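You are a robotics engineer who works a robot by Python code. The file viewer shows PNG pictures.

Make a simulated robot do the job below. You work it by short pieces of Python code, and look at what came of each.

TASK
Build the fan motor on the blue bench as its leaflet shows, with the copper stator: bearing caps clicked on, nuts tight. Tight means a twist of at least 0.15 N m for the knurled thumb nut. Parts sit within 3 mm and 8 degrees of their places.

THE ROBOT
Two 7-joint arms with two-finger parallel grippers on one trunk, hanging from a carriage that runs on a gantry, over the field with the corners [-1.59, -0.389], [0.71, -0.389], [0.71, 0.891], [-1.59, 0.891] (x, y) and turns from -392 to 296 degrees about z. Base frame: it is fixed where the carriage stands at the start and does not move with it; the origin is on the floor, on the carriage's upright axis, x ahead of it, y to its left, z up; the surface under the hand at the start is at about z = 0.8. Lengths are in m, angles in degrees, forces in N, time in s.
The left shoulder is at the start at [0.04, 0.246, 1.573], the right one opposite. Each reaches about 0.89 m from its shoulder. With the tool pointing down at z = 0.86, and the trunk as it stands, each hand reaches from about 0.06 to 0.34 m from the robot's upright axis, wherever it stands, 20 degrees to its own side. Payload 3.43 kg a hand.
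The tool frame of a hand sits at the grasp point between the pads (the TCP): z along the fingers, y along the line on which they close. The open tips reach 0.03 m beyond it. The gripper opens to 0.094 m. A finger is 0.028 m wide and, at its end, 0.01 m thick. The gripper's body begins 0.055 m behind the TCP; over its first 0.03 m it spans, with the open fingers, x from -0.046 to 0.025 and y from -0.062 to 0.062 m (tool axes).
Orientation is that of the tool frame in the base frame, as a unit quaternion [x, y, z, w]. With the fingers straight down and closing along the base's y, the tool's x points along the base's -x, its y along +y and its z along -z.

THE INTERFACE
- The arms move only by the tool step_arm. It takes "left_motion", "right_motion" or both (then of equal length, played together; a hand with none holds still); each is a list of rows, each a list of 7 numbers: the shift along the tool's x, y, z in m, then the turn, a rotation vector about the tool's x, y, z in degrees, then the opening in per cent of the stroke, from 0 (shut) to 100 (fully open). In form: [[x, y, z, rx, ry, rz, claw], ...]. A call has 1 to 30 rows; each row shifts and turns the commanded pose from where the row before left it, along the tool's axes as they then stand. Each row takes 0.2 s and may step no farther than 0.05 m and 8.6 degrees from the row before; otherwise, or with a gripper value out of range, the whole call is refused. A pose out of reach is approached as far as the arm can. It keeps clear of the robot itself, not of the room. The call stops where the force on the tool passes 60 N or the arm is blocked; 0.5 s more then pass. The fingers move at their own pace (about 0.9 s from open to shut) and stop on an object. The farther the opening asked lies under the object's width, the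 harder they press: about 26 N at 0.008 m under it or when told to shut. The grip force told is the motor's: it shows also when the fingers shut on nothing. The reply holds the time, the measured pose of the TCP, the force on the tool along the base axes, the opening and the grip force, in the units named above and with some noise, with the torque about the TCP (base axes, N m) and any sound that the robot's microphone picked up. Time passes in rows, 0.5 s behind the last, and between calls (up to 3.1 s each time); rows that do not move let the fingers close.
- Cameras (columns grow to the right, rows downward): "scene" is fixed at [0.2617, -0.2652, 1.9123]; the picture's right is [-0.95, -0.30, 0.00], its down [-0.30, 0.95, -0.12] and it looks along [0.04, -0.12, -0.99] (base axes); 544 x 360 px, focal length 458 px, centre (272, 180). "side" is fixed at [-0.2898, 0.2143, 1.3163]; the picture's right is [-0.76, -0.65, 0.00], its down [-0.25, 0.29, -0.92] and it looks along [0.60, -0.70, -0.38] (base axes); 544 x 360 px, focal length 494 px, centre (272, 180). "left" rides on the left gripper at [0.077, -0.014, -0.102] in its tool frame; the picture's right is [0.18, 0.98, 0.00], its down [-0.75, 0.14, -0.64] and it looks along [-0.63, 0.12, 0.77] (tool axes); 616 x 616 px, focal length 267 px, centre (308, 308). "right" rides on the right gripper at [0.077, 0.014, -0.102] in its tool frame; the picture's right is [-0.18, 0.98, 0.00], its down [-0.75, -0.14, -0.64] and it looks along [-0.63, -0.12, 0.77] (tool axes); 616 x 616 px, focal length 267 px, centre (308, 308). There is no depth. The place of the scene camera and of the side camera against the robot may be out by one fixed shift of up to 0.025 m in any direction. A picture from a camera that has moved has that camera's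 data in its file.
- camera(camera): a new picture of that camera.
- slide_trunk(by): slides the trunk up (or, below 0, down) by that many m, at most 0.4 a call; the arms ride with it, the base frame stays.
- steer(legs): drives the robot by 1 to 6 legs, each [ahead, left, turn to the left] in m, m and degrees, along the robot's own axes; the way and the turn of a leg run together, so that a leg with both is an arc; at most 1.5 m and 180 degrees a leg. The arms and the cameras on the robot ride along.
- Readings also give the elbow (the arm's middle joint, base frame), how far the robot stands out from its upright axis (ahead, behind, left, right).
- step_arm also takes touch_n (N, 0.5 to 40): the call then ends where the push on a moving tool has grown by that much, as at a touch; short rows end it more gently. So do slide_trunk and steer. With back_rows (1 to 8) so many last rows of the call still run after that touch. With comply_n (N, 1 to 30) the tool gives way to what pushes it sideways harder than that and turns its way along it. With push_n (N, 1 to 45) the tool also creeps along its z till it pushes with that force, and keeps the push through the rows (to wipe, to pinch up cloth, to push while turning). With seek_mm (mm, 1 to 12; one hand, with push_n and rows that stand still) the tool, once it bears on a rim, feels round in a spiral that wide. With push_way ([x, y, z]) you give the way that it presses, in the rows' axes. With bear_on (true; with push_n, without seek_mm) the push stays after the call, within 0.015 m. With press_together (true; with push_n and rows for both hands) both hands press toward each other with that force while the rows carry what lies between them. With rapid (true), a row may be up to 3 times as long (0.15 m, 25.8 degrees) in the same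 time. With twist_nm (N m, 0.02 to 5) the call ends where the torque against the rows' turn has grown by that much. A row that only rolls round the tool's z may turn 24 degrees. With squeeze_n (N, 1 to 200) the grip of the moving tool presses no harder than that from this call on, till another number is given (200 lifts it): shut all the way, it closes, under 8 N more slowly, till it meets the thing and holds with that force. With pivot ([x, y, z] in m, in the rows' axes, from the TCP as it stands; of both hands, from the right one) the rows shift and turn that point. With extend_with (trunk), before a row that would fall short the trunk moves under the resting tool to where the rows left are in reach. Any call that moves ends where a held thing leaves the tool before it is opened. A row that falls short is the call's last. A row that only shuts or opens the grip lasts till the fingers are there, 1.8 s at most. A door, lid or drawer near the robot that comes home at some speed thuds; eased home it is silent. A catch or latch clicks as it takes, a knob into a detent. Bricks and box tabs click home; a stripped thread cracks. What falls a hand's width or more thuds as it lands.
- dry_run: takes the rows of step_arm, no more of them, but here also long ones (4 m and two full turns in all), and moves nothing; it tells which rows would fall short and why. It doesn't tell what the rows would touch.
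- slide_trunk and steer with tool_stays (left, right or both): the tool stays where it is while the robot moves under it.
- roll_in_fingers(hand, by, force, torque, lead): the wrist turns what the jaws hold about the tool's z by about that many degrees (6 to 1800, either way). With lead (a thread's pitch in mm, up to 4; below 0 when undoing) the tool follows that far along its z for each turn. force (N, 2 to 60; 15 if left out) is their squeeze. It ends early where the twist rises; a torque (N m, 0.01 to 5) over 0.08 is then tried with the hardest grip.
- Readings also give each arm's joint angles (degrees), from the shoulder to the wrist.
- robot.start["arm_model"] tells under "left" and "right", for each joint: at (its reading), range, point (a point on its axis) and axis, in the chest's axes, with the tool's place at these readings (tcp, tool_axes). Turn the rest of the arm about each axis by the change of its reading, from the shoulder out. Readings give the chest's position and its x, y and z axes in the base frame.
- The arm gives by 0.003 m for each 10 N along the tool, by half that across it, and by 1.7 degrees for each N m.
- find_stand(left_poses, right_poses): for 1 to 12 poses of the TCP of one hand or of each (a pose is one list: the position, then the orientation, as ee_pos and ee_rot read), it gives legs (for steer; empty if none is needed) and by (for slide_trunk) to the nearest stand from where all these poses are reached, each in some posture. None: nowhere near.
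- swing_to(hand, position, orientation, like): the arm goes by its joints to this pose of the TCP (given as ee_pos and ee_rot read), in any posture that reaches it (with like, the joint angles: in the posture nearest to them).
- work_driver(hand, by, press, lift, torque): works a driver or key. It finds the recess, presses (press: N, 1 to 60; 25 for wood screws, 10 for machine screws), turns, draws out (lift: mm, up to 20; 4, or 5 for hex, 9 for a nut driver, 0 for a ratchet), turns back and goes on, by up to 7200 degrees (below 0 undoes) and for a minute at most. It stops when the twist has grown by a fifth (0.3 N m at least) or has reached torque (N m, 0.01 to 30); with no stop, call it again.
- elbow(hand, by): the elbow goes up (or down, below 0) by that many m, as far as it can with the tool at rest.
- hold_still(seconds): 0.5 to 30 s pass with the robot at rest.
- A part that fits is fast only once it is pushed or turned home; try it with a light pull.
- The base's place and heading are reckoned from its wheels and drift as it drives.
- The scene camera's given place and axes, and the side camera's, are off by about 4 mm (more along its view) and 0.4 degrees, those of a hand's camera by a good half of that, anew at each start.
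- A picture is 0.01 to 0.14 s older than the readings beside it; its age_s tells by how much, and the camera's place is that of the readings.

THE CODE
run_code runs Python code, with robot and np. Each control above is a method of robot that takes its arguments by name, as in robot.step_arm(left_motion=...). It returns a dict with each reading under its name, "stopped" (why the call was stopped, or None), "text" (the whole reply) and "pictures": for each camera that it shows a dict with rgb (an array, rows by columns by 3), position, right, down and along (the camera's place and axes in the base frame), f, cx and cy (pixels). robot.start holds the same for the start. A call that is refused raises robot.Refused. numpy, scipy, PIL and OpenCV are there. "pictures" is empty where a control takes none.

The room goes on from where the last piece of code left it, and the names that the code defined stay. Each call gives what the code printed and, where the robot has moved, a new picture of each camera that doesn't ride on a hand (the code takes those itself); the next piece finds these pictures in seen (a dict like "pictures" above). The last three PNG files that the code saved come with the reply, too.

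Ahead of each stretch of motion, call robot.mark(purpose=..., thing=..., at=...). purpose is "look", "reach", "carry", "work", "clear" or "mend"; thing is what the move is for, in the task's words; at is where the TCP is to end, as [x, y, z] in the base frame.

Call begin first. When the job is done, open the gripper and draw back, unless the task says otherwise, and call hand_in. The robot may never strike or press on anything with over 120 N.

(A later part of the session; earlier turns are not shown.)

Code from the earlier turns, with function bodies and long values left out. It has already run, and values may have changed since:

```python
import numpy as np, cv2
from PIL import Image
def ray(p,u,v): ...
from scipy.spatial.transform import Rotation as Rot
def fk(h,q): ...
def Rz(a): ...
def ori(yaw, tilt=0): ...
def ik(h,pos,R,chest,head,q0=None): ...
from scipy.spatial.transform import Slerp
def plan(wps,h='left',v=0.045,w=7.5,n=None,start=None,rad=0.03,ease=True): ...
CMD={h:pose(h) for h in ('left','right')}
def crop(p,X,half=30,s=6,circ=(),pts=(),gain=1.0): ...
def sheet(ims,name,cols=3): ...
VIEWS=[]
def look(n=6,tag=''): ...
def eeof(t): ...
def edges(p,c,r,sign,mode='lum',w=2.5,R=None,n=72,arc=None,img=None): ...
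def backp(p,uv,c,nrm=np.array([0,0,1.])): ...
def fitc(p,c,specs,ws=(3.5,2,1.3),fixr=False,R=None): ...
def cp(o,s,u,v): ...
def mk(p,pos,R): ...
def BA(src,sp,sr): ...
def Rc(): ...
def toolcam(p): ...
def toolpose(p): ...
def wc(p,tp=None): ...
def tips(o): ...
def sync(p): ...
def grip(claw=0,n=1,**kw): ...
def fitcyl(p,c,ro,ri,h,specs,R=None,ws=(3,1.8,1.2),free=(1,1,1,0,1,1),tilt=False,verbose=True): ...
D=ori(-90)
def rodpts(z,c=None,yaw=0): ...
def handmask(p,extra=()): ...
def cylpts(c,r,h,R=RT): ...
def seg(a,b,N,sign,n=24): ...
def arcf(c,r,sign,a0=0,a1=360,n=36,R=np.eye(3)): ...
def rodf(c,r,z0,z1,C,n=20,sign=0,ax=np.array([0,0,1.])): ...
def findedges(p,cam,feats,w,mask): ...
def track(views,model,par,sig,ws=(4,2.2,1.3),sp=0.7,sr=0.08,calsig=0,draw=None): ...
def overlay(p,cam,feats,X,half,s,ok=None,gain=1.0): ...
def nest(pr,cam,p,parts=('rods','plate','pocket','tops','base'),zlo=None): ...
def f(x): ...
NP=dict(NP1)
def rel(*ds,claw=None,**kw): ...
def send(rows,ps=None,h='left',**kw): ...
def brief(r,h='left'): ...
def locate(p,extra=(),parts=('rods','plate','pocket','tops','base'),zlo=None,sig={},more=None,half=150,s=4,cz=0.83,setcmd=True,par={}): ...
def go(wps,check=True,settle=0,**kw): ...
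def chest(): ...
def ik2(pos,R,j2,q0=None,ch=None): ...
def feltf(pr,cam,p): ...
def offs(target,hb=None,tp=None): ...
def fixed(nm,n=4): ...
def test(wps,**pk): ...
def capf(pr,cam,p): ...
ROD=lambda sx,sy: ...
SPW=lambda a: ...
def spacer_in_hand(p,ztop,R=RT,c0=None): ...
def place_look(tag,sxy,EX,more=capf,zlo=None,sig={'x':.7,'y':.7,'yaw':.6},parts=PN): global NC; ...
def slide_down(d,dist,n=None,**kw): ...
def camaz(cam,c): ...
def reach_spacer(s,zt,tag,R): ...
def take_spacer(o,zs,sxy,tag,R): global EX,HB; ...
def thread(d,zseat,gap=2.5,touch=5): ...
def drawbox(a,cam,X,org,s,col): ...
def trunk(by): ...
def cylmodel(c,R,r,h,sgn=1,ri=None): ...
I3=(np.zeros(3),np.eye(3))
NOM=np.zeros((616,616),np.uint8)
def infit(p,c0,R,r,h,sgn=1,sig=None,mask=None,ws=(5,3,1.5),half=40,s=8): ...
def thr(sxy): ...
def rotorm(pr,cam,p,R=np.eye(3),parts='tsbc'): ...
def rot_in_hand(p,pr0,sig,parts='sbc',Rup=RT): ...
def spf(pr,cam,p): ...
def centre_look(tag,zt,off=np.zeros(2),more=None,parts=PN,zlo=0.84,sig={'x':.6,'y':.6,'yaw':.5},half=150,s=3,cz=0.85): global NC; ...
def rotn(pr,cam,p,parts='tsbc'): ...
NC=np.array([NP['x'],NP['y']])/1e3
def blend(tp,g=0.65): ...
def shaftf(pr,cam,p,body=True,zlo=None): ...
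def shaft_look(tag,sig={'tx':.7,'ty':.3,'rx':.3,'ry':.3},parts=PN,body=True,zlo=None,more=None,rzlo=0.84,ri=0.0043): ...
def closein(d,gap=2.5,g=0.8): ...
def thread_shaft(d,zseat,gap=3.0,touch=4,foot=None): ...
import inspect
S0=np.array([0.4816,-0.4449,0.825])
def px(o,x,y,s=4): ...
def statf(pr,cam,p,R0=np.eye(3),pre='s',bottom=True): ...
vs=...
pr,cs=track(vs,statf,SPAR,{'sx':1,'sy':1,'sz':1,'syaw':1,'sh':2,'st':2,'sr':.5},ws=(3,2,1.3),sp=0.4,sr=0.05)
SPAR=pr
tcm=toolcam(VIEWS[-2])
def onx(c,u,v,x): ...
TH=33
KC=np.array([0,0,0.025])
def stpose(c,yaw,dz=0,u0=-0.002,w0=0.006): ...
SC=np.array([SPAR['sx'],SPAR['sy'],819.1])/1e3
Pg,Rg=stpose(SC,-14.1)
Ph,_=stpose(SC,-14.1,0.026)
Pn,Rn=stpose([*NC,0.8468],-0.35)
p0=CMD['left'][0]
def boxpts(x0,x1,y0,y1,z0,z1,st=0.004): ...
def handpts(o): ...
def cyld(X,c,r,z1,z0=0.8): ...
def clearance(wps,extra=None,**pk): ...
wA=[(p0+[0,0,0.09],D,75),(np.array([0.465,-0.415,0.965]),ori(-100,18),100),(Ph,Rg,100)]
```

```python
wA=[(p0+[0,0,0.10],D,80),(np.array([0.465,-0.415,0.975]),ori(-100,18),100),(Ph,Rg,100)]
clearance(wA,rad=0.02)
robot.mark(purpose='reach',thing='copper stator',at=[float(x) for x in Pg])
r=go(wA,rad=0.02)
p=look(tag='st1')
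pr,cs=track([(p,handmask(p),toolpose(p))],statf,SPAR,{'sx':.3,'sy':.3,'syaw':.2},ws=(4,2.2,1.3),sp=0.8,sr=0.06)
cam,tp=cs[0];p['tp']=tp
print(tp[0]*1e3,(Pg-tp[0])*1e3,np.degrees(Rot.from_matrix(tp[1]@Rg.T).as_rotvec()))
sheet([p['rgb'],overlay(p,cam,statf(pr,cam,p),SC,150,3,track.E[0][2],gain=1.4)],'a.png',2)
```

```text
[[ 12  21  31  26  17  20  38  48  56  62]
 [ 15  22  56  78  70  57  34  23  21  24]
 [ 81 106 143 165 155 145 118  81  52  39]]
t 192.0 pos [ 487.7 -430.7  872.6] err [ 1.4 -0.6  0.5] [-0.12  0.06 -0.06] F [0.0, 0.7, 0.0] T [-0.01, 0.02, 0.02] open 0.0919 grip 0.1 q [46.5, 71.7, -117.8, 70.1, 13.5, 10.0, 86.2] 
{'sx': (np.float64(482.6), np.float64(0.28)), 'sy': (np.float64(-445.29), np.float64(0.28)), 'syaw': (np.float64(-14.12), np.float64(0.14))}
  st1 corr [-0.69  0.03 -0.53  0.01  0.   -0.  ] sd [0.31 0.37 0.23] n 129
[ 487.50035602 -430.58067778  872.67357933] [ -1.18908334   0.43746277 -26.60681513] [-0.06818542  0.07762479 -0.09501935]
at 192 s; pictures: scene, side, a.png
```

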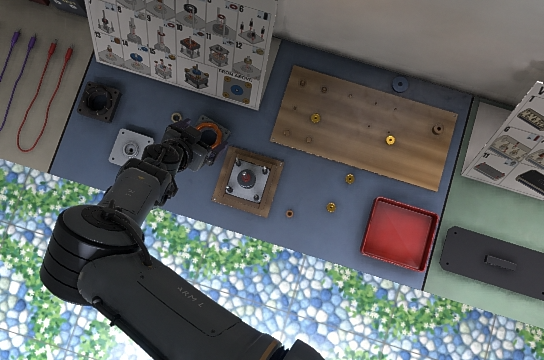

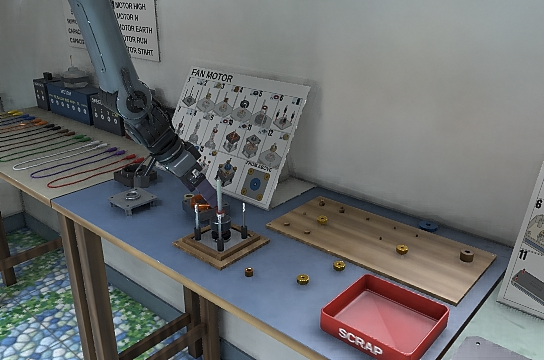

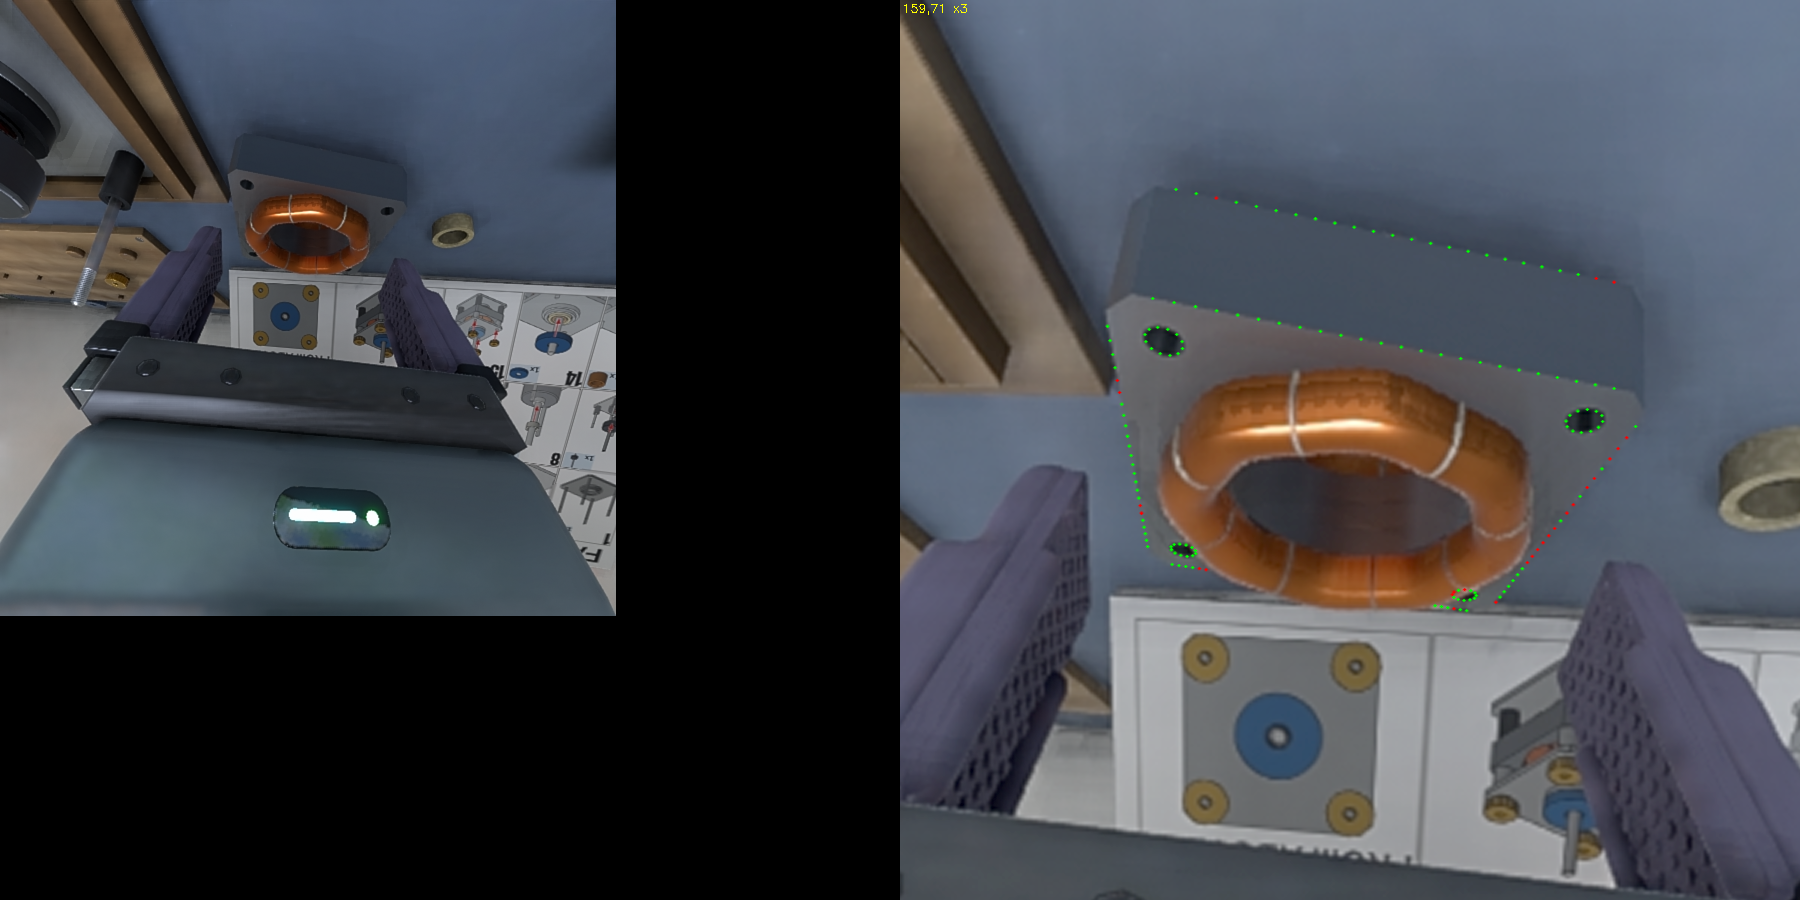

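```python
blend(tp)
r=go([(Pg,Rg,100)],v=0.012,touch_n=6)
assert not r['stopped']
r=grip(0,squeeze_n=200)
p=look(tag='st2')
pr,cs=track([(p,handmask(p),toolpose(p))],statf,SPAR,{'sx':1.5,'sy':1.5,'syaw':1,'sz':.3},ws=(4,2.2,1.3),sp=0.6,sr=0.06)
cam,tp=cs[0];p['tp']=tp
print(tp[0]*1e3,(Pg-tp[0])*1e3,np.degrees(Rot.from_matrix(tp[1]@Rg.T).as_rotvec()))
sheet([p['rgb'],overlay(p,cam,statf(pr,cam,p),SC,150,3,track.E[0][2],gain=1.4)],'a.png',2)
```

```text
t 193.7 pos [ 487.  -429.5  845. ] err [ 0.7  0.6 -1.1] [-0.02 -0.01  0.04] F [0.1, 0.2, -0.5] T [-0.02, -0.01, 0.01] open 0.0919 grip 0.1 q [41.7, 66.9, -116.7, 63.3, 16.7, 11.2, 88.6] 
t 194.8 pos [ 486.6 -429.5  845. ] err [ 0.3  0.6 -1.1] [-0.12  0.06 -0.06] F [-0.6, -0.1, 0.0] T [-0.11, 0.05, 0.03] open 0.0818 grip 25.6 q [41.7, 67.0, -116.6, 63.4, 16.6, 11.2, 88.6] 
{'sx': (np.float64(483.15), np.float64(0.59)), 'sy': (np.float64(-446.11), np.float64(0.64)), 'syaw': (np.float64(-14.36), np.float64(0.26)), 'sz': (np.float64(829.32), np.float64(0.27))}
  st2 corr [-0.1   0.13 -0.23  0.01 -0.01  0.  ] sd [0.56 0.56 0.34] n 81
[ 487.25044962 -429.97491012  845.43554821] [-0.93917694 -0.1683049   0.63121599] [-0.06827588  0.112429   -0.07298743]
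at 195 s; pictures: scene, side, a.png
```

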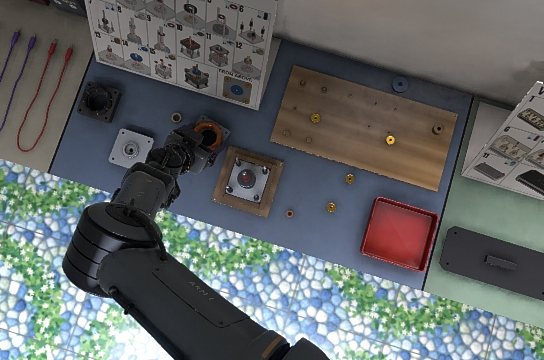

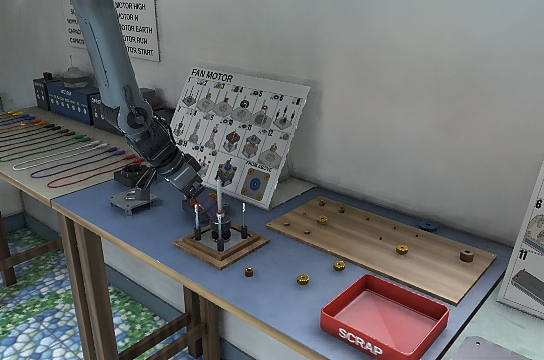

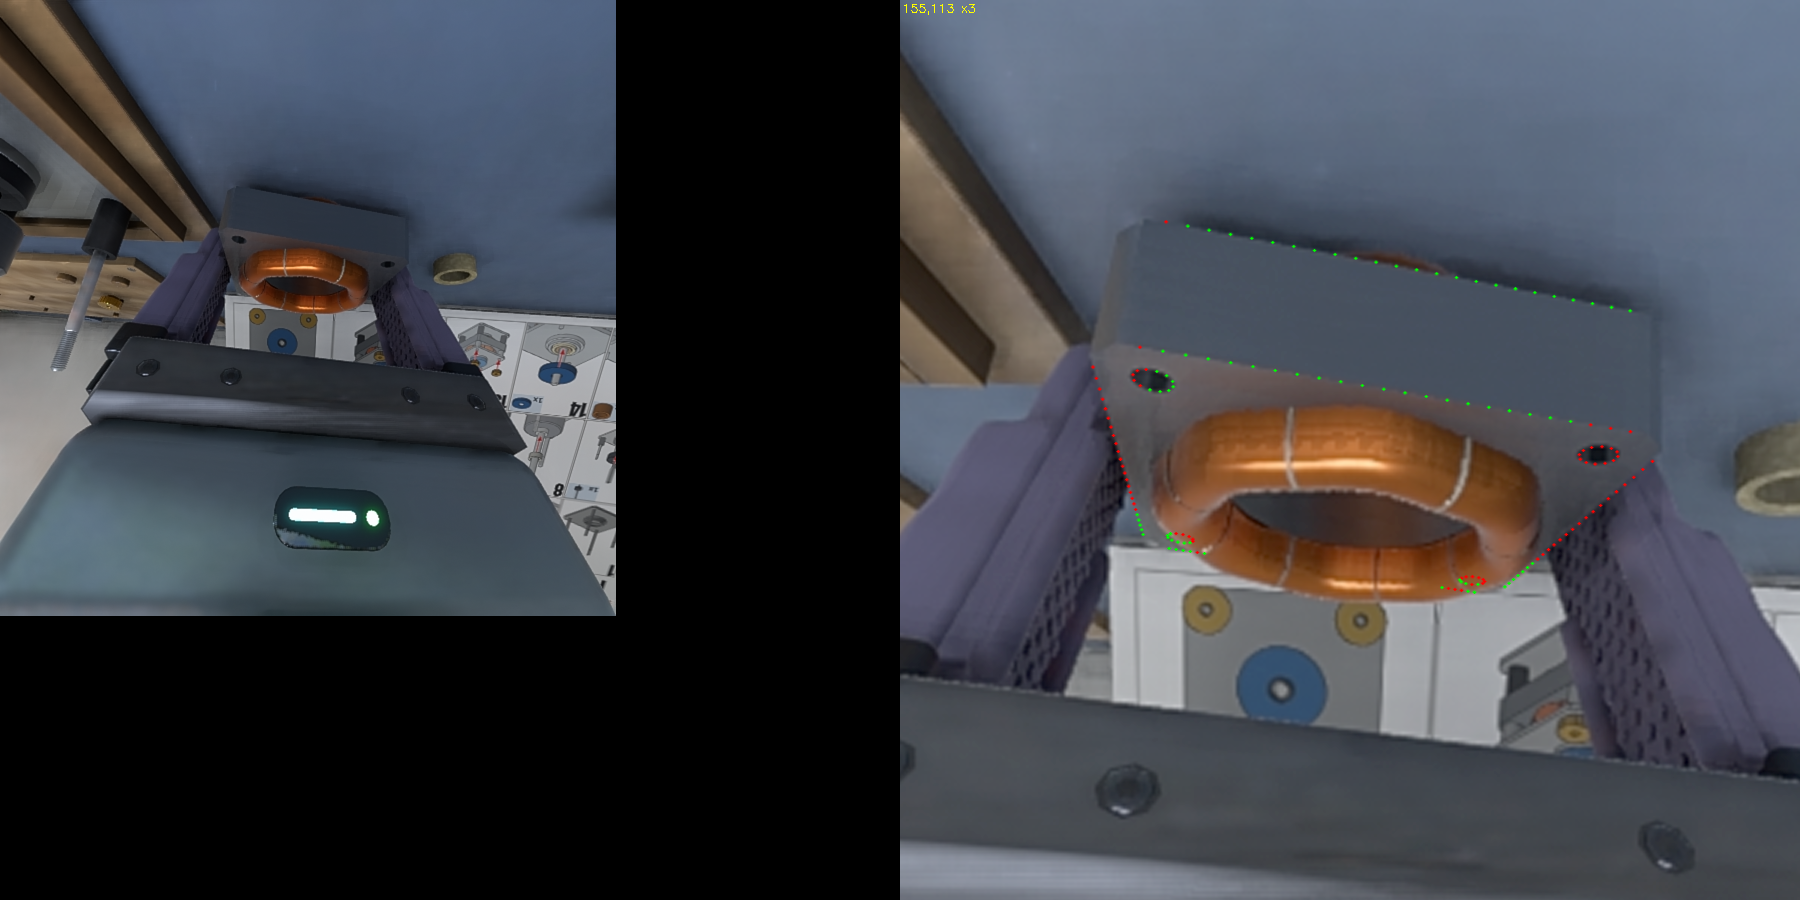

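```python
def statT(pr,cam,p,tp=None):
    """stator in a level frame fixed to the tool (tool frame turned by RL)"""
    R=RL@Rot.from_rotvec(np.radians([pr['sax'],pr['say'],0])).as_matrix()@Rz(pr['syaw'])
    c=RL@np.array([pr['sx'],pr['sy'],pr['sz']])/1e3;Q=lambda x,y,z:c+R@np.array([x,y,z])/1e3
    h=41.1;fe=[arcf(Q(sx*33,33,0),0.00282,1,n=14,R=R) for sx in (1,-1)]
    fe+=[seg(Q(-35,h,0),Q(35,h,0),R[:,1],0,24),seg(Q(-35,h,-20),Q(-16,h,-20),R[:,1],0,10),seg(Q(16,h,-20),Q(35,h,-20),R[:,1],0,10)]
    for s in (1,-1): fe+=[seg(Q(s*h,35,0),Q(s*h,-34,0),s*R[:,0],0,24)]
    return fe
RL=ori(-90,TH).T   # level axes (as base axes when the hand is at ori(-90,TH)) in the tool frame
def instat(p,par,sig={'sx':1,'sy':1.5,'sz':1.5,'syaw':.5,'sax':2,'say':.5},ws=(4,2.2,1.3)):
    pr,cs=track([(p,NOM,I3)],statT,par,sig,ws=ws,sp=1e-4,sr=1e-5)
    instat.im=overlay(p,cs[0][0],statT(pr,cs[0][0],p),RL@np.array([pr['sx'],pr['sy']+20,pr['sz']])/1e3,110,4,track.E[0][2],gain=1.4);return pr
c_=RL.T@(tp[1].T@(np.array([pr['sx'],pr['sy'],pr['sz']])/1e3-tp[0]))*1e3
SI={'sx':c_[0],'sy':c_[1],'sz':c_[2],'syaw':0,'sax':0,'say':0};print(SI)
SI=instat(p,SI);im0=instat.im
robot.mark(purpose='carry',thing='copper stator',at=[float(x) for x in Pn])
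r=go([(CMD['left'][0]+[0,0,0.025],Rg,0)],v=0.015,settle=2)
p=look(tag='st3');SI=instat(p,SI)
print(r['text'])
sheet([im0,instat.im],'a.png',2)
```

```text
{'sx': np.float64(-0.0010204280766602793), 'sy': np.float64(-16.62461069211338), 'sz': np.float64(-16.14079967299369), 'syaw': 0, 'sax': 0, 'say': 0}
{'sx': (np.float64(-0.01), np.float64(0.1)), 'sy': (np.float64(-16.77), np.float64(0.25)), 'sz': (np.float64(-16.23), np.float64(0.17)), 'syaw': (np.float64(-0.05), np.float64(0.22)), 'sax': (np.float64(-0.05), np.float64(0.32)), 'say': (np.float64(-0.0), np.float64(0.18))}
  st2 corr [ 0.  0. -0. -0.  0. -0.] sd [0. 0. 0.] n 115
t 196.8 pos [ 485.8 -427.7  869.9] err [-0.5  2.4 -1.2] [ 0.13 -0.03  0.04] F [0.2, -0.2, -7.5] T [0.12, -0.01, 0.0] open 0.0818 grip 25.9 q [45.2, 71.7, -116.3, 70.1, 13.0, 9.9, 85.7] 
{'sx': (np.float64(0.03), np.float64(0.11)), 'sy': (np.float64(-16.85), np.float64(0.34)), 'sz': (np.float64(-16.22), np.float64(0.16)), 'syaw': (np.float64(0.14), np.float64(0.2)), 'sax': (np.float64(-0.11), np.float64(0.35)), 'say': (np.float64(-0.08), np.float64(0.19))}
  st3 corr [ 0. -0. -0.  0.  0.  0.] sd [0. 0. 0.] n 104
time: 196.8
left_ee_pos: [0.4858, -0.4277, 0.8699]
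left_ee_rot: [0.756, 0.59, -0.223, 0.174]
left_wrist_force: [0.2, -0.2, -7.5]
left_mean force: [-0.11, 0.13, -7.22]
left_ft_torque: [0.12, -0.01, 0.0]
left_opening: 0.0818
left_grasp_force: 25.9
left_joint angles: [45.2, 71.7, -116.3, 70.1, 13.0, 9.9, 85.7]
left_elbow: [0.4574, -0.185, 1.3556]
right_ee_pos: [-0.4074, -0.3766, 1.0648]
right_ee_rot: [0.689, 0.704, -0.121, 0.125]
right_wrist_force: [-0.4, 0.4, 0.6]
right_mean force: [-0.05, -0.05, 0.01]
right_ft_torque: [0.02, 0.03, -0.01]
right_opening: 0.0937
right_grasp_force: 0.1
right_joint angles: [2.0, 76.0, -32.6, 138.9, -61.7, -46.1, 128.4]
right_elbow: [-0.6706, -0.1536, 1.3629]
left joints allow a turn about the tool's z of: [270.0, -90.0]
trunk travel left (down, up): [-0.611, 0.17]
robot x, y, heading: [-0.1019, -0.0694, -88.7]
stands out: [0.409, 0.094, 0.657, 0.649]
chest position: [-0.1029, -0.0719, 1.4601]
chest axes: [[0.0205, -0.9998, -0.0003], [0.9998, 0.0205, -0.0005], [0.0005, -0.0003, 1.0]]
at 197 s; pictures: scene, side, a.png
```

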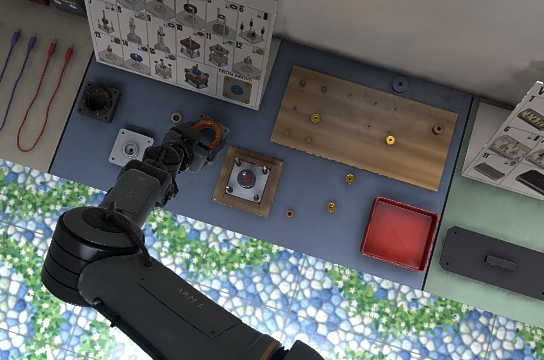

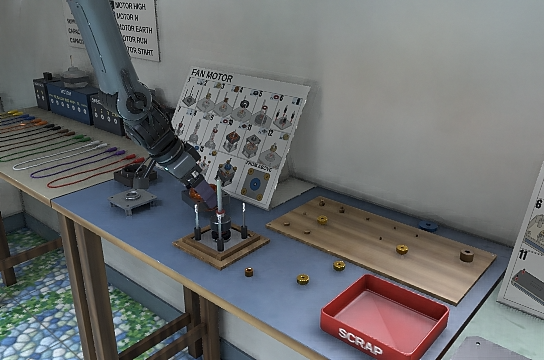

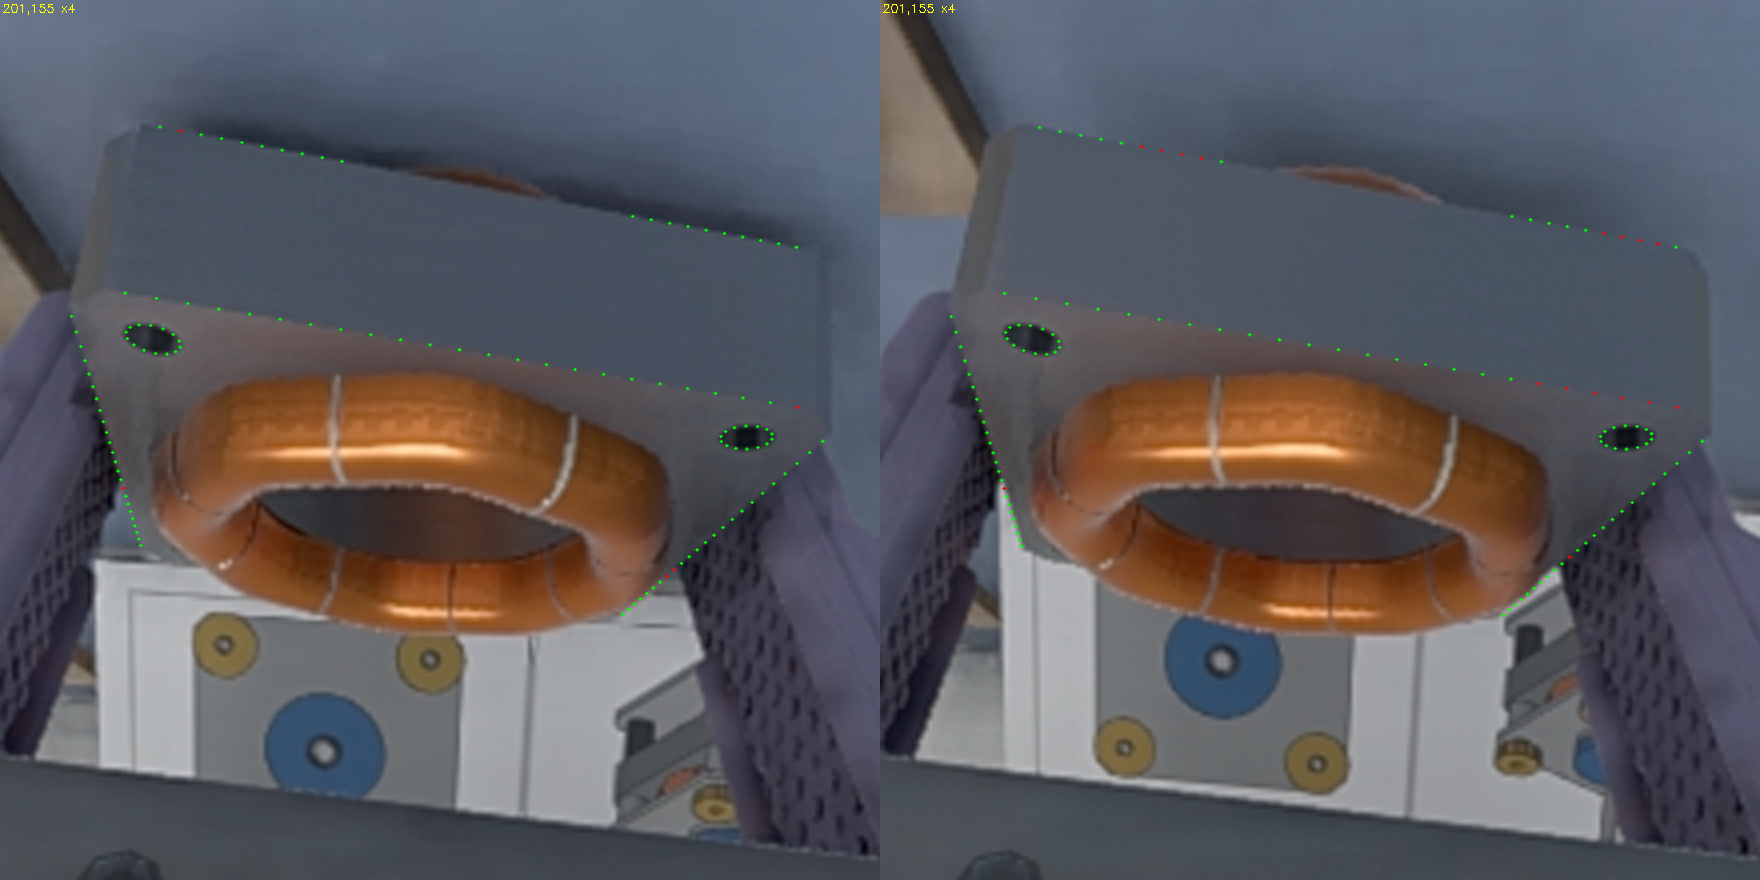

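```python
HB=RL@np.array([0,-0.0168,-0.0362])
STP=(RL@(boxpts(-0.041,0.041,-0.041,0.041,-0.009,0.029,0.005)+[0,-0.0168,-0.0362]).T).T
EX=[STP[np.abs((RL.T@STP.T).T[:,2]+0.0262)<0.0125]]
Rn=ori(-90+NP['yaw'],TH)
def tcpfor(X,R): return np.array(X)-R@HB
pc=CMD['left'][0]
wB=[(np.r_[pc[:2]+[-0.012,0.008],1.008],ori(-101,TH),0),(tcpfor([*NC,0.968],Rn),Rn,0),(tcpfor([*NC,0.900],Rn),Rn,0)]
clearance([(w[0],w[1],87) for w in wB],extra=STP,v=0.03,rad=0.015)
test(wB,v=0.03,rad=0.015)
```

```text
[[ 68  67  69  76  69  70  47  26  20  19   7  -1  -1  -1]
 [ 51  48  46  46  56  71  72  71  71  70  58  32  11   1]
 [ 30  48  74 101 127 150 162 161 160 159 148 122 100  91]]
14 every row is in reach
at 197 s; pictures: scene, side
```

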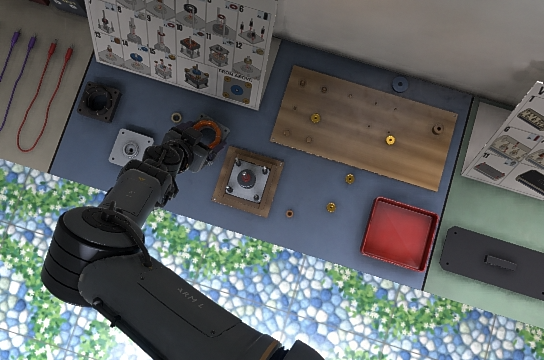

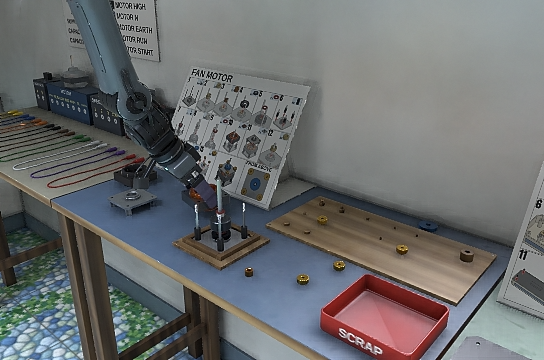

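```python
r=go(wB,v=0.03,rad=0.015,settle=1)
def stat_look(tag,sig={'x':.7,'y':.7,'yaw':.6},rods=True):
    global NC,SI,HB
    p=look(tag=tag);SI=instat(p,SI,{'sx':.2,'sy':.3,'sz':.3,'syaw':.1,'sax':.3,'say':.1},ws=(2,1.3))
    def more(pr,cam,q):
        Rr_=Rz(pr['yaw']);c=np.array([pr['x'],pr['y'],0])/1e3;fe=[]
        for sx in (1,-1):
            b=c+Rr_@np.array([sx*33,33,0])/1e3
            fe+=rodf(b,0.00245,0.877,0.888,cam['position'],10)
        return fe
    cam,tp=locate(p,EX,parts=('rods','plate','base'),more=more,sig=sig,zlo=0.84,half=150,s=3,cz=0.87)
    for k in sig: NP[k]=locate.pr[k]
    NC=np.array([NP['x'],NP['y']])/1e3
    Rs=tp[1]@RL@Rot.from_rotvec(np.radians([SI['sax'],SI['say'],0])).as_matrix()@Rz(SI['syaw']);cs_=tp[0]+tp[1]@RL@np.array([SI['sx'],SI['sy'],SI['sz']])/1e3
    out=[]
    for sx,sy in ((1,1),(-1,1),(1,-1),(-1,-1)):
        hb=cs_+Rs@np.array([sx*0.033,sy*0.033,-0.020]);out.append((np.r_[ROD(sx,sy),NP['zt']/1e3]-hb)*1e3)
    print('hole->rod',np.round(out,2).tolist(),'stator rot',np.round(np.degrees(Rot.from_matrix(Rs).as_rotvec()),2),'nest yaw',round(NP['yaw'],2))
    ims=[crop(cam,np.r_[ROD(sx,1),0.893],28,8,[(np.r_[ROD(sx,1),NP['zt']/1e3],0.0015),(cs_+Rs@np.array([sx*0.033,0.033,-0.020]),0.00285)],gain=1.4) for sx in (-1,1)]
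    Image.fromarray(np.hstack([locate.im,np.pad(np.vstack(ims),((0,4),(0,0),(0,0)))])).save('a.png')
    d=np.mean(out,0);print('d',np.round(d,2));return d
d=stat_look('st4')
```

```text
t 200.3 pos [ 363.2 -357.2  936.4] err [2.8 1.9 0.2] [-0.05  0.04 -0.09] F [-0.3, 0.4, -7.3] T [0.12, -0.01, 0.0] open 0.0818 grip 25.8 q [50.2, 86.1, -121.4, 111.4, 15.6, -23.7, 84.2] 
{'sx': (np.float64(-0.01), np.float64(0.09)), 'sy': (np.float64(-16.82), np.float64(0.18)), 'sz': (np.float64(-16.25), np.float64(0.12)), 'syaw': (np.float64(0.11), np.float64(0.09)), 'sax': (np.float64(0.02), np.float64(0.19)), 'say': (np.float64(-0.09), np.float64(0.08))}
  st4 corr [-0.  0. -0. -0. -0. -0.] sd [0. 0. 0.] n 116
{'x': (np.float64(360.28), np.float64(0.15)), 'y': (np.float64(-375.58), np.float64(0.32)), 'yaw': (np.float64(-0.2), np.float64(0.25))}
  st4 corr [-0.85 -0.03  0.56 -0.   -0.01  0.01] sd [0.18 0.29 0.22] n 163
TCP [ 361.55 -357.5   937.24] vs cmd [1.12 1.57 1.04] [-0.04 -0.02 -0.07]
hole->rod [[-1.24, -1.18, -11.41], [-1.24, -1.3, -11.29], [-1.13, -1.18, -11.43], [-1.13, -1.3, -11.31]] stator rot [-0.02 -0.1  -0.3 ] nest yaw -0.2
d [ -1.19  -1.24 -11.36]
at 200 s; pictures: scene, side, a.png
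```

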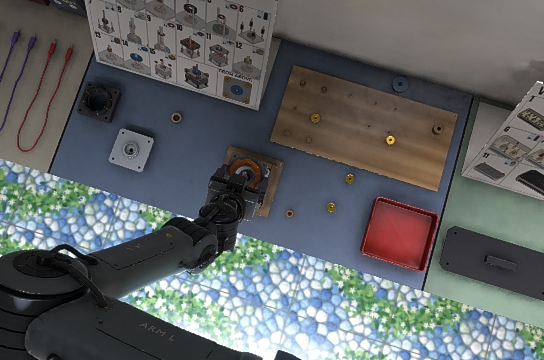

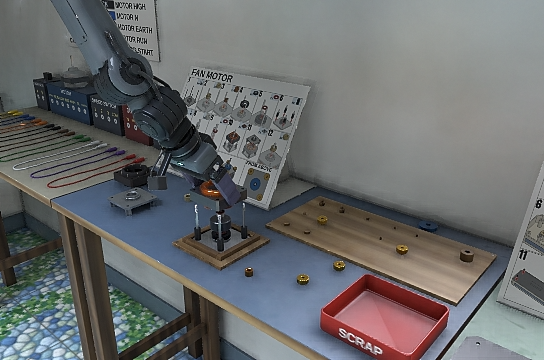

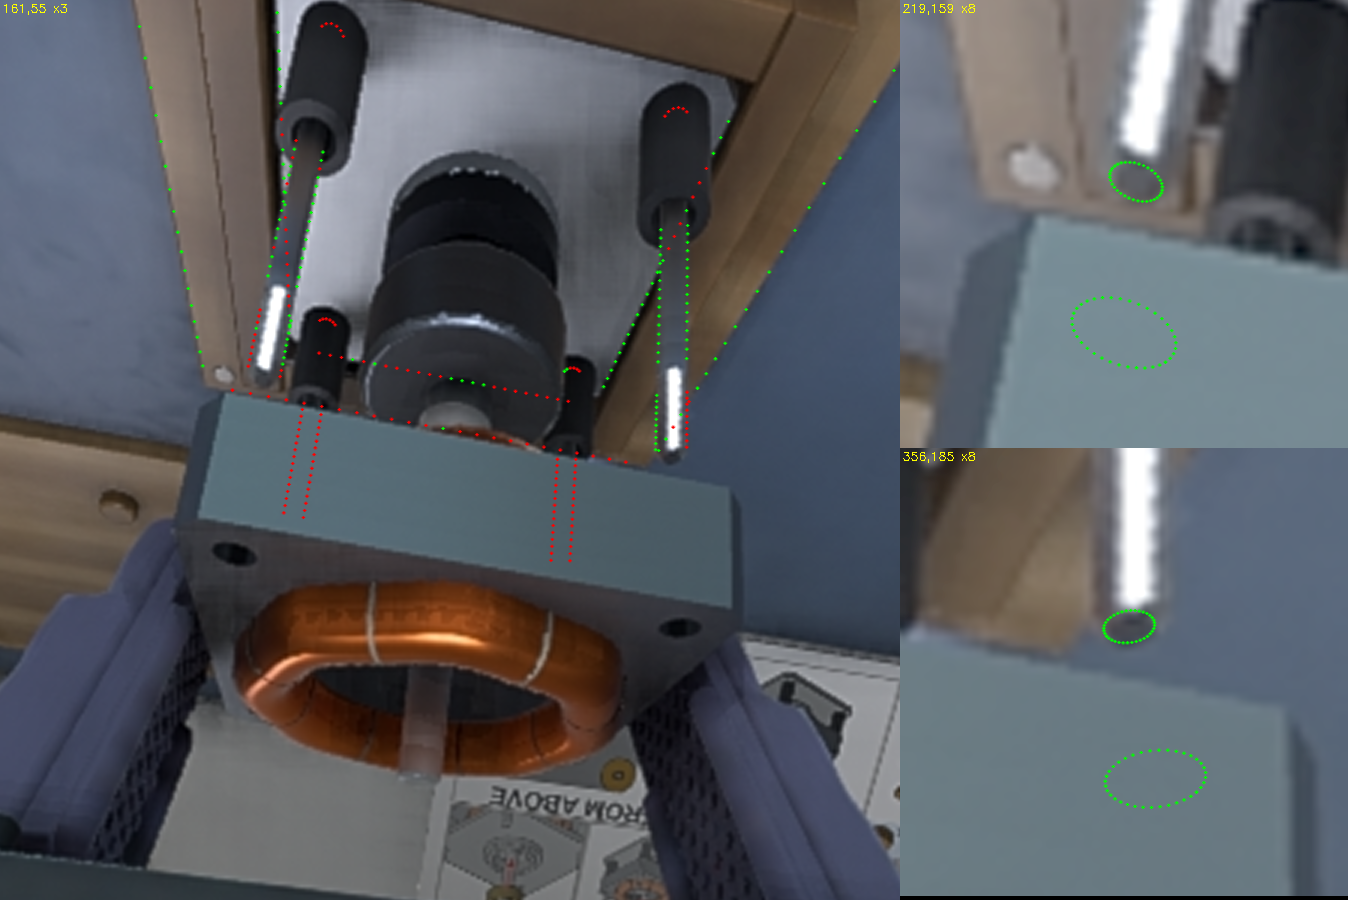

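```python
closein(d,gap=2.5,g=0.6)
d=stat_look('st5',sig={'x':.3,'y':.3,'yaw':.3})
```

```text
t 201.1 pos [ 359.1 -358.9  927. ] err [-1.7 -0.7 -1.4] [-0.1   0.1  -0.19] F [0.3, 0.5, -7.5] T [0.14, 0.03, -0.01] open 0.0818 grip 26.6 q [49.4, 84.2, -121.6, 109.7, 16.6, -23.8, 84.8] 
{'sx': (np.float64(-0.03), np.float64(0.09)), 'sy': (np.float64(-16.74), np.float64(0.19)), 'sz': (np.float64(-16.26), np.float64(0.12)), 'syaw': (np.float64(0.08), np.float64(0.09)), 'sax': (np.float64(0.09), np.float64(0.19)), 'say': (np.float64(-0.09), np.float64(0.08))}
  st5 corr [-0.  0.  0. -0. -0. -0.] sd [0. 0. 0.] n 115
{'x': (np.float64(360.23), np.float64(0.14)), 'y': (np.float64(-375.48), np.float64(0.21)), 'yaw': (np.float64(-0.28), np.float64(0.2))}
  st5 corr [-0.51  0.16  0.45  0.01 -0.02  0.02] sd [0.16 0.2  0.2 ] n 158
TCP [ 358.95 -359.54  927.25] vs cmd [-1.89 -1.29 -1.12] [-0.05  0.02 -0.07]
hole->rod [[1.39, 0.82, -1.43], [1.39, 0.77, -1.35], [1.44, 0.82, -1.38], [1.44, 0.77, -1.3]] stator rot [ 0.04 -0.07 -0.33] nest yaw -0.28
d [ 1.41  0.8  -1.37]
at 201 s; pictures: scene, side, a.png
```

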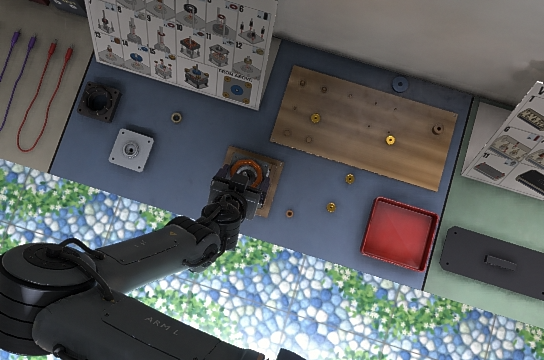

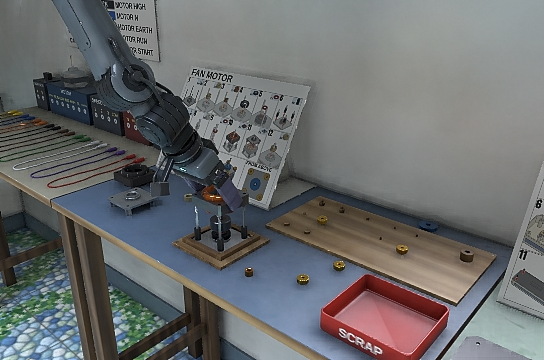

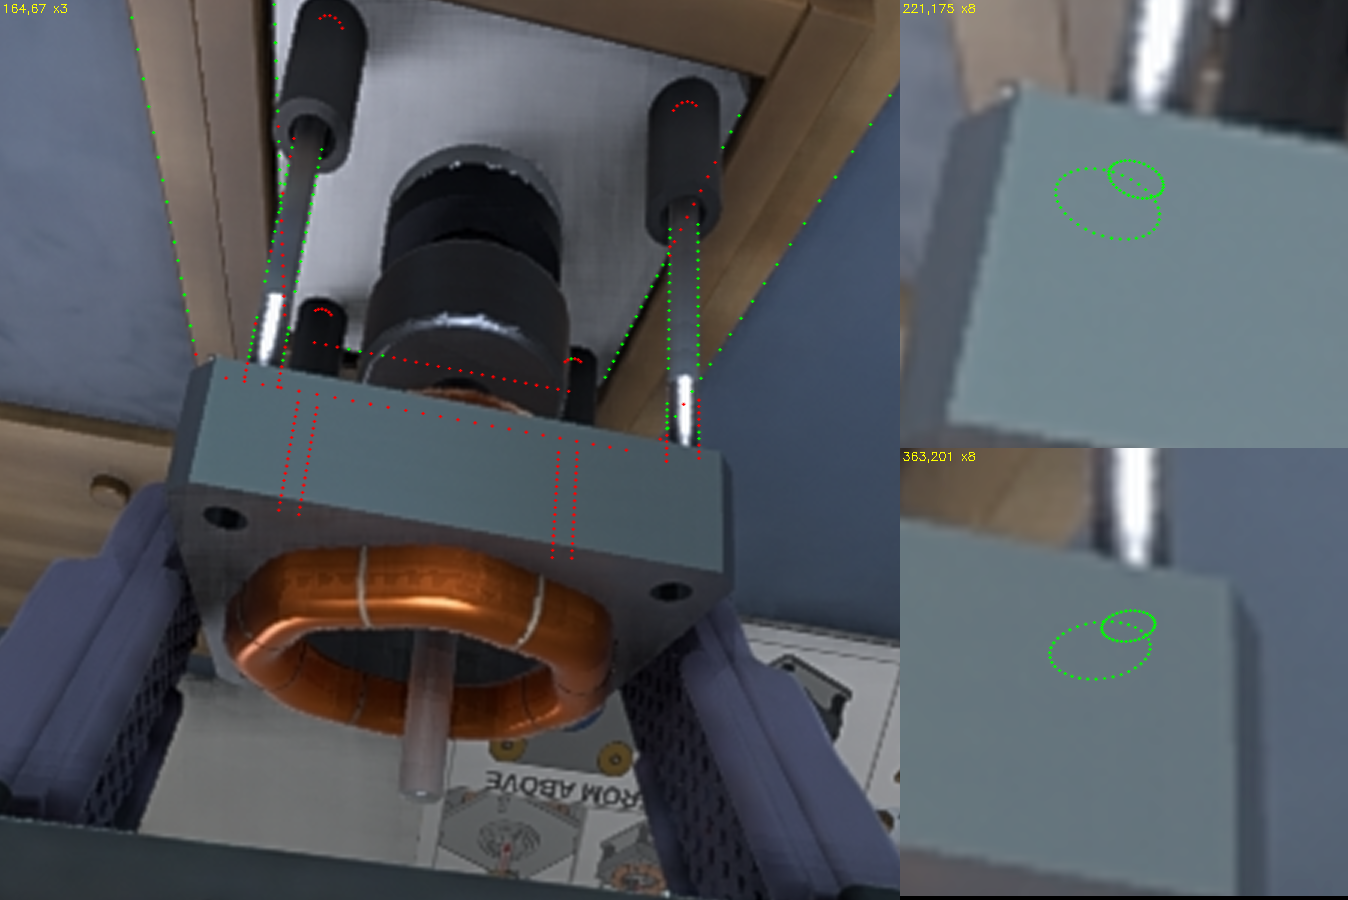

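```python
r=rel((1.05,0.6,0),(0,0,-1.2),(0,0,-1.5),(0,0,-2),(0,0,-2.5),(0,0,-3),(0,0,-4),touch_n=4)
d=stat_look('st6',sig={'x':.7,'y':.7,'yaw':.5})
```

```text
t 202.9 pos [ 361.1 -359.5  912.7] err [ 1.1 -0.6 -0.4] [-0.03  0.06 -0.01] F [-0.4, -0.9, -6.6] T [0.07, 0.04, -0.01] open 0.0818 grip 26.1 q [47.8, 82.0, -122.0, 107.0, 18.5, -23.1, 85.4] 
{'sx': (np.float64(-0.04), np.float64(0.09)), 'sy': (np.float64(-16.73), np.float64(0.19)), 'sz': (np.float64(-16.27), np.float64(0.12)), 'syaw': (np.float64(0.07), np.float64(0.09)), 'sax': (np.float64(0.12), np.float64(0.19)), 'say': (np.float64(-0.09), np.float64(0.08))}
  st6 corr [-0.  0. -0. -0. -0. -0.] sd [0. 0. 0.] n 118
{'x': (np.float64(360.24), np.float64(0.16)), 'y': (np.float64(-375.53), np.float64(0.27)), 'yaw': (np.float64(-0.19), np.float64(0.25))}
  st6 corr [-0.66  0.86 -0.09  0.01  0.    0.  ] sd [0.16 0.18 0.19] n 135
TCP [ 361.11 -358.24  913.17] vs cmd [1.11 0.7  0.12] [-0.02  0.07  0.02]
hole->rod [[-0.77, -0.56, 12.66], [-0.77, -0.63, 12.69], [-0.7, -0.56, 12.78], [-0.7, -0.63, 12.81]] stator rot [ 0.11 -0.03 -0.25] nest yaw -0.19
d [-0.73 -0.59 12.74]
at 203 s; pictures: scene, side, a.png
```

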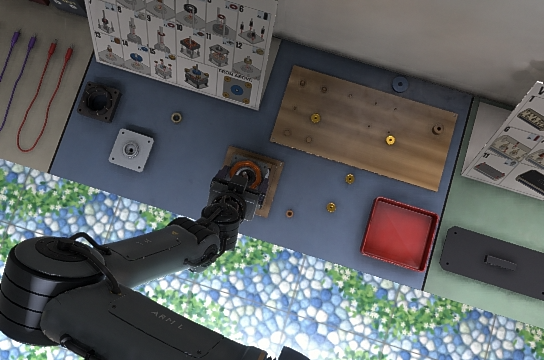

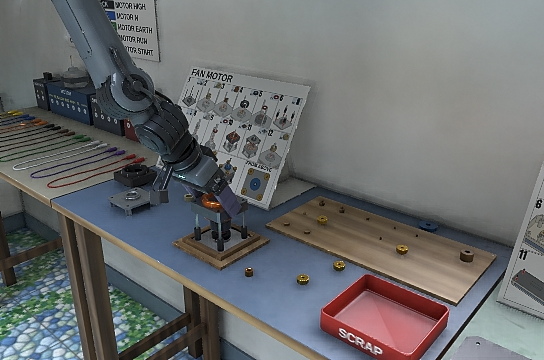

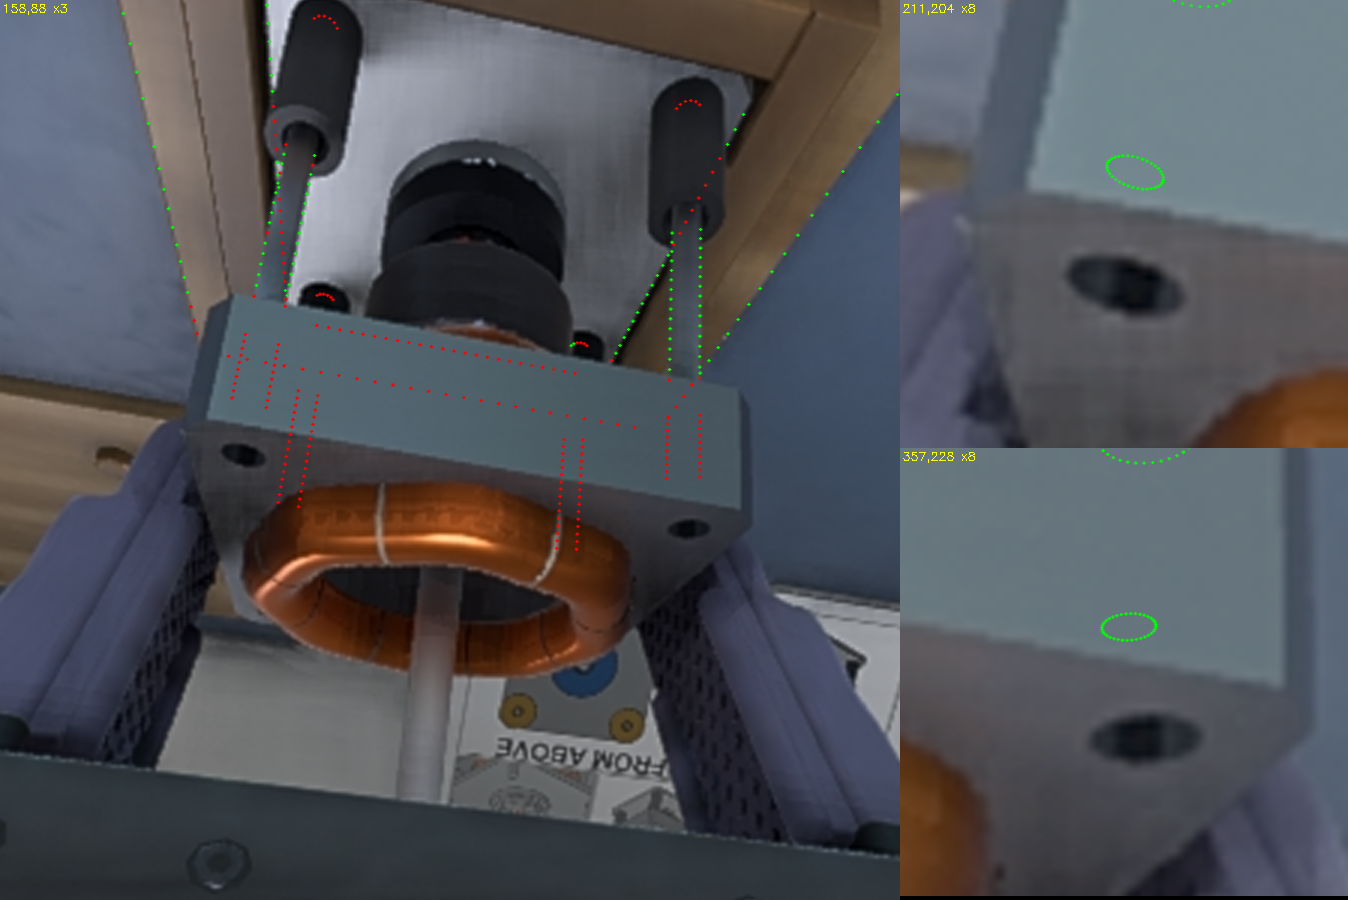

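```python
r=rel((-0.3,-0.3,-4),(0,0,-5),(0,0,-5),(0,0,-4),(0,0,-4),(0,0,-4),(0,0,-4),(0,0,-4),(0,0,-3),(0,0,-2),(0,0,-1.5),(0,0,-1.5),(0,0,-1),touch_n=7)
p=look(tag='st7');SI=instat(p,SI,{'sx':.2,'sy':.3,'sz':.3,'syaw':.1,'sax':.5,'say':.1},ws=(2,1.3))
cam,tp=locate(p,EX,parts=('plate','base'),sig={'x':.5,'y':.5},half=150,s=3,cz=0.87,setcmd=False)
print('core bottom',(tp[0]+tp[1]@HB)*1e3)
sd=fixed('side')
sheet([crop(cam,[*NC,0.86],150,3,gain=1.4),crop(sd,[*NC,0.87],56,8,gain=1.4)],'a.png',2)
```

```text
t 206.1 pos [ 362.2 -359.2  873.8] err [0. 0. 0.] [-0.03  0.06 -0.01] F [-0.4, -0.5, -4.9] T [0.09, 0.06, -0.01] open 0.0818 grip 26.5 q [42.3, 75.1, -120.8, 98.8, 22.4, -22.1, 87.8] STOP
   > stopped in row 13 (left hand): the force on the tool changed by as much as was asked; the commanded pose now lies on the row's line, as far along as the tool got
{'sx': (np.float64(-0.0), np.float64(0.11)), 'sy': (np.float64(-16.77), np.float64(0.2)), 'sz': (np.float64(-16.3), np.float64(0.15)), 'syaw': (np.float64(0.05), np.float64(0.09)), 'sax': (np.float64(0.09), np.float64(0.28)), 'say': (np.float64(-0.08), np.float64(0.09))}
  st7 corr [ 0. -0. -0. -0.  0. -0.] sd [0. 0. 0.] n 93
{'x': (np.float64(360.12), np.float64(0.18)), 'y': (np.float64(-375.53), np.float64(0.5))}
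  st7 corr [-1.04  0.49  0.18 -0.    0.01 -0.01] sd [0.15 0.15 0.16] n 65
TCP [ 361.05 -358.52  873.89] vs cmd [-1.15  0.68  0.09] [-0.02  0.06  0.02]
core bottom [ 360.92144741 -375.32987224  837.69578823]
at 206 s; pictures: scene, side, a.png
```

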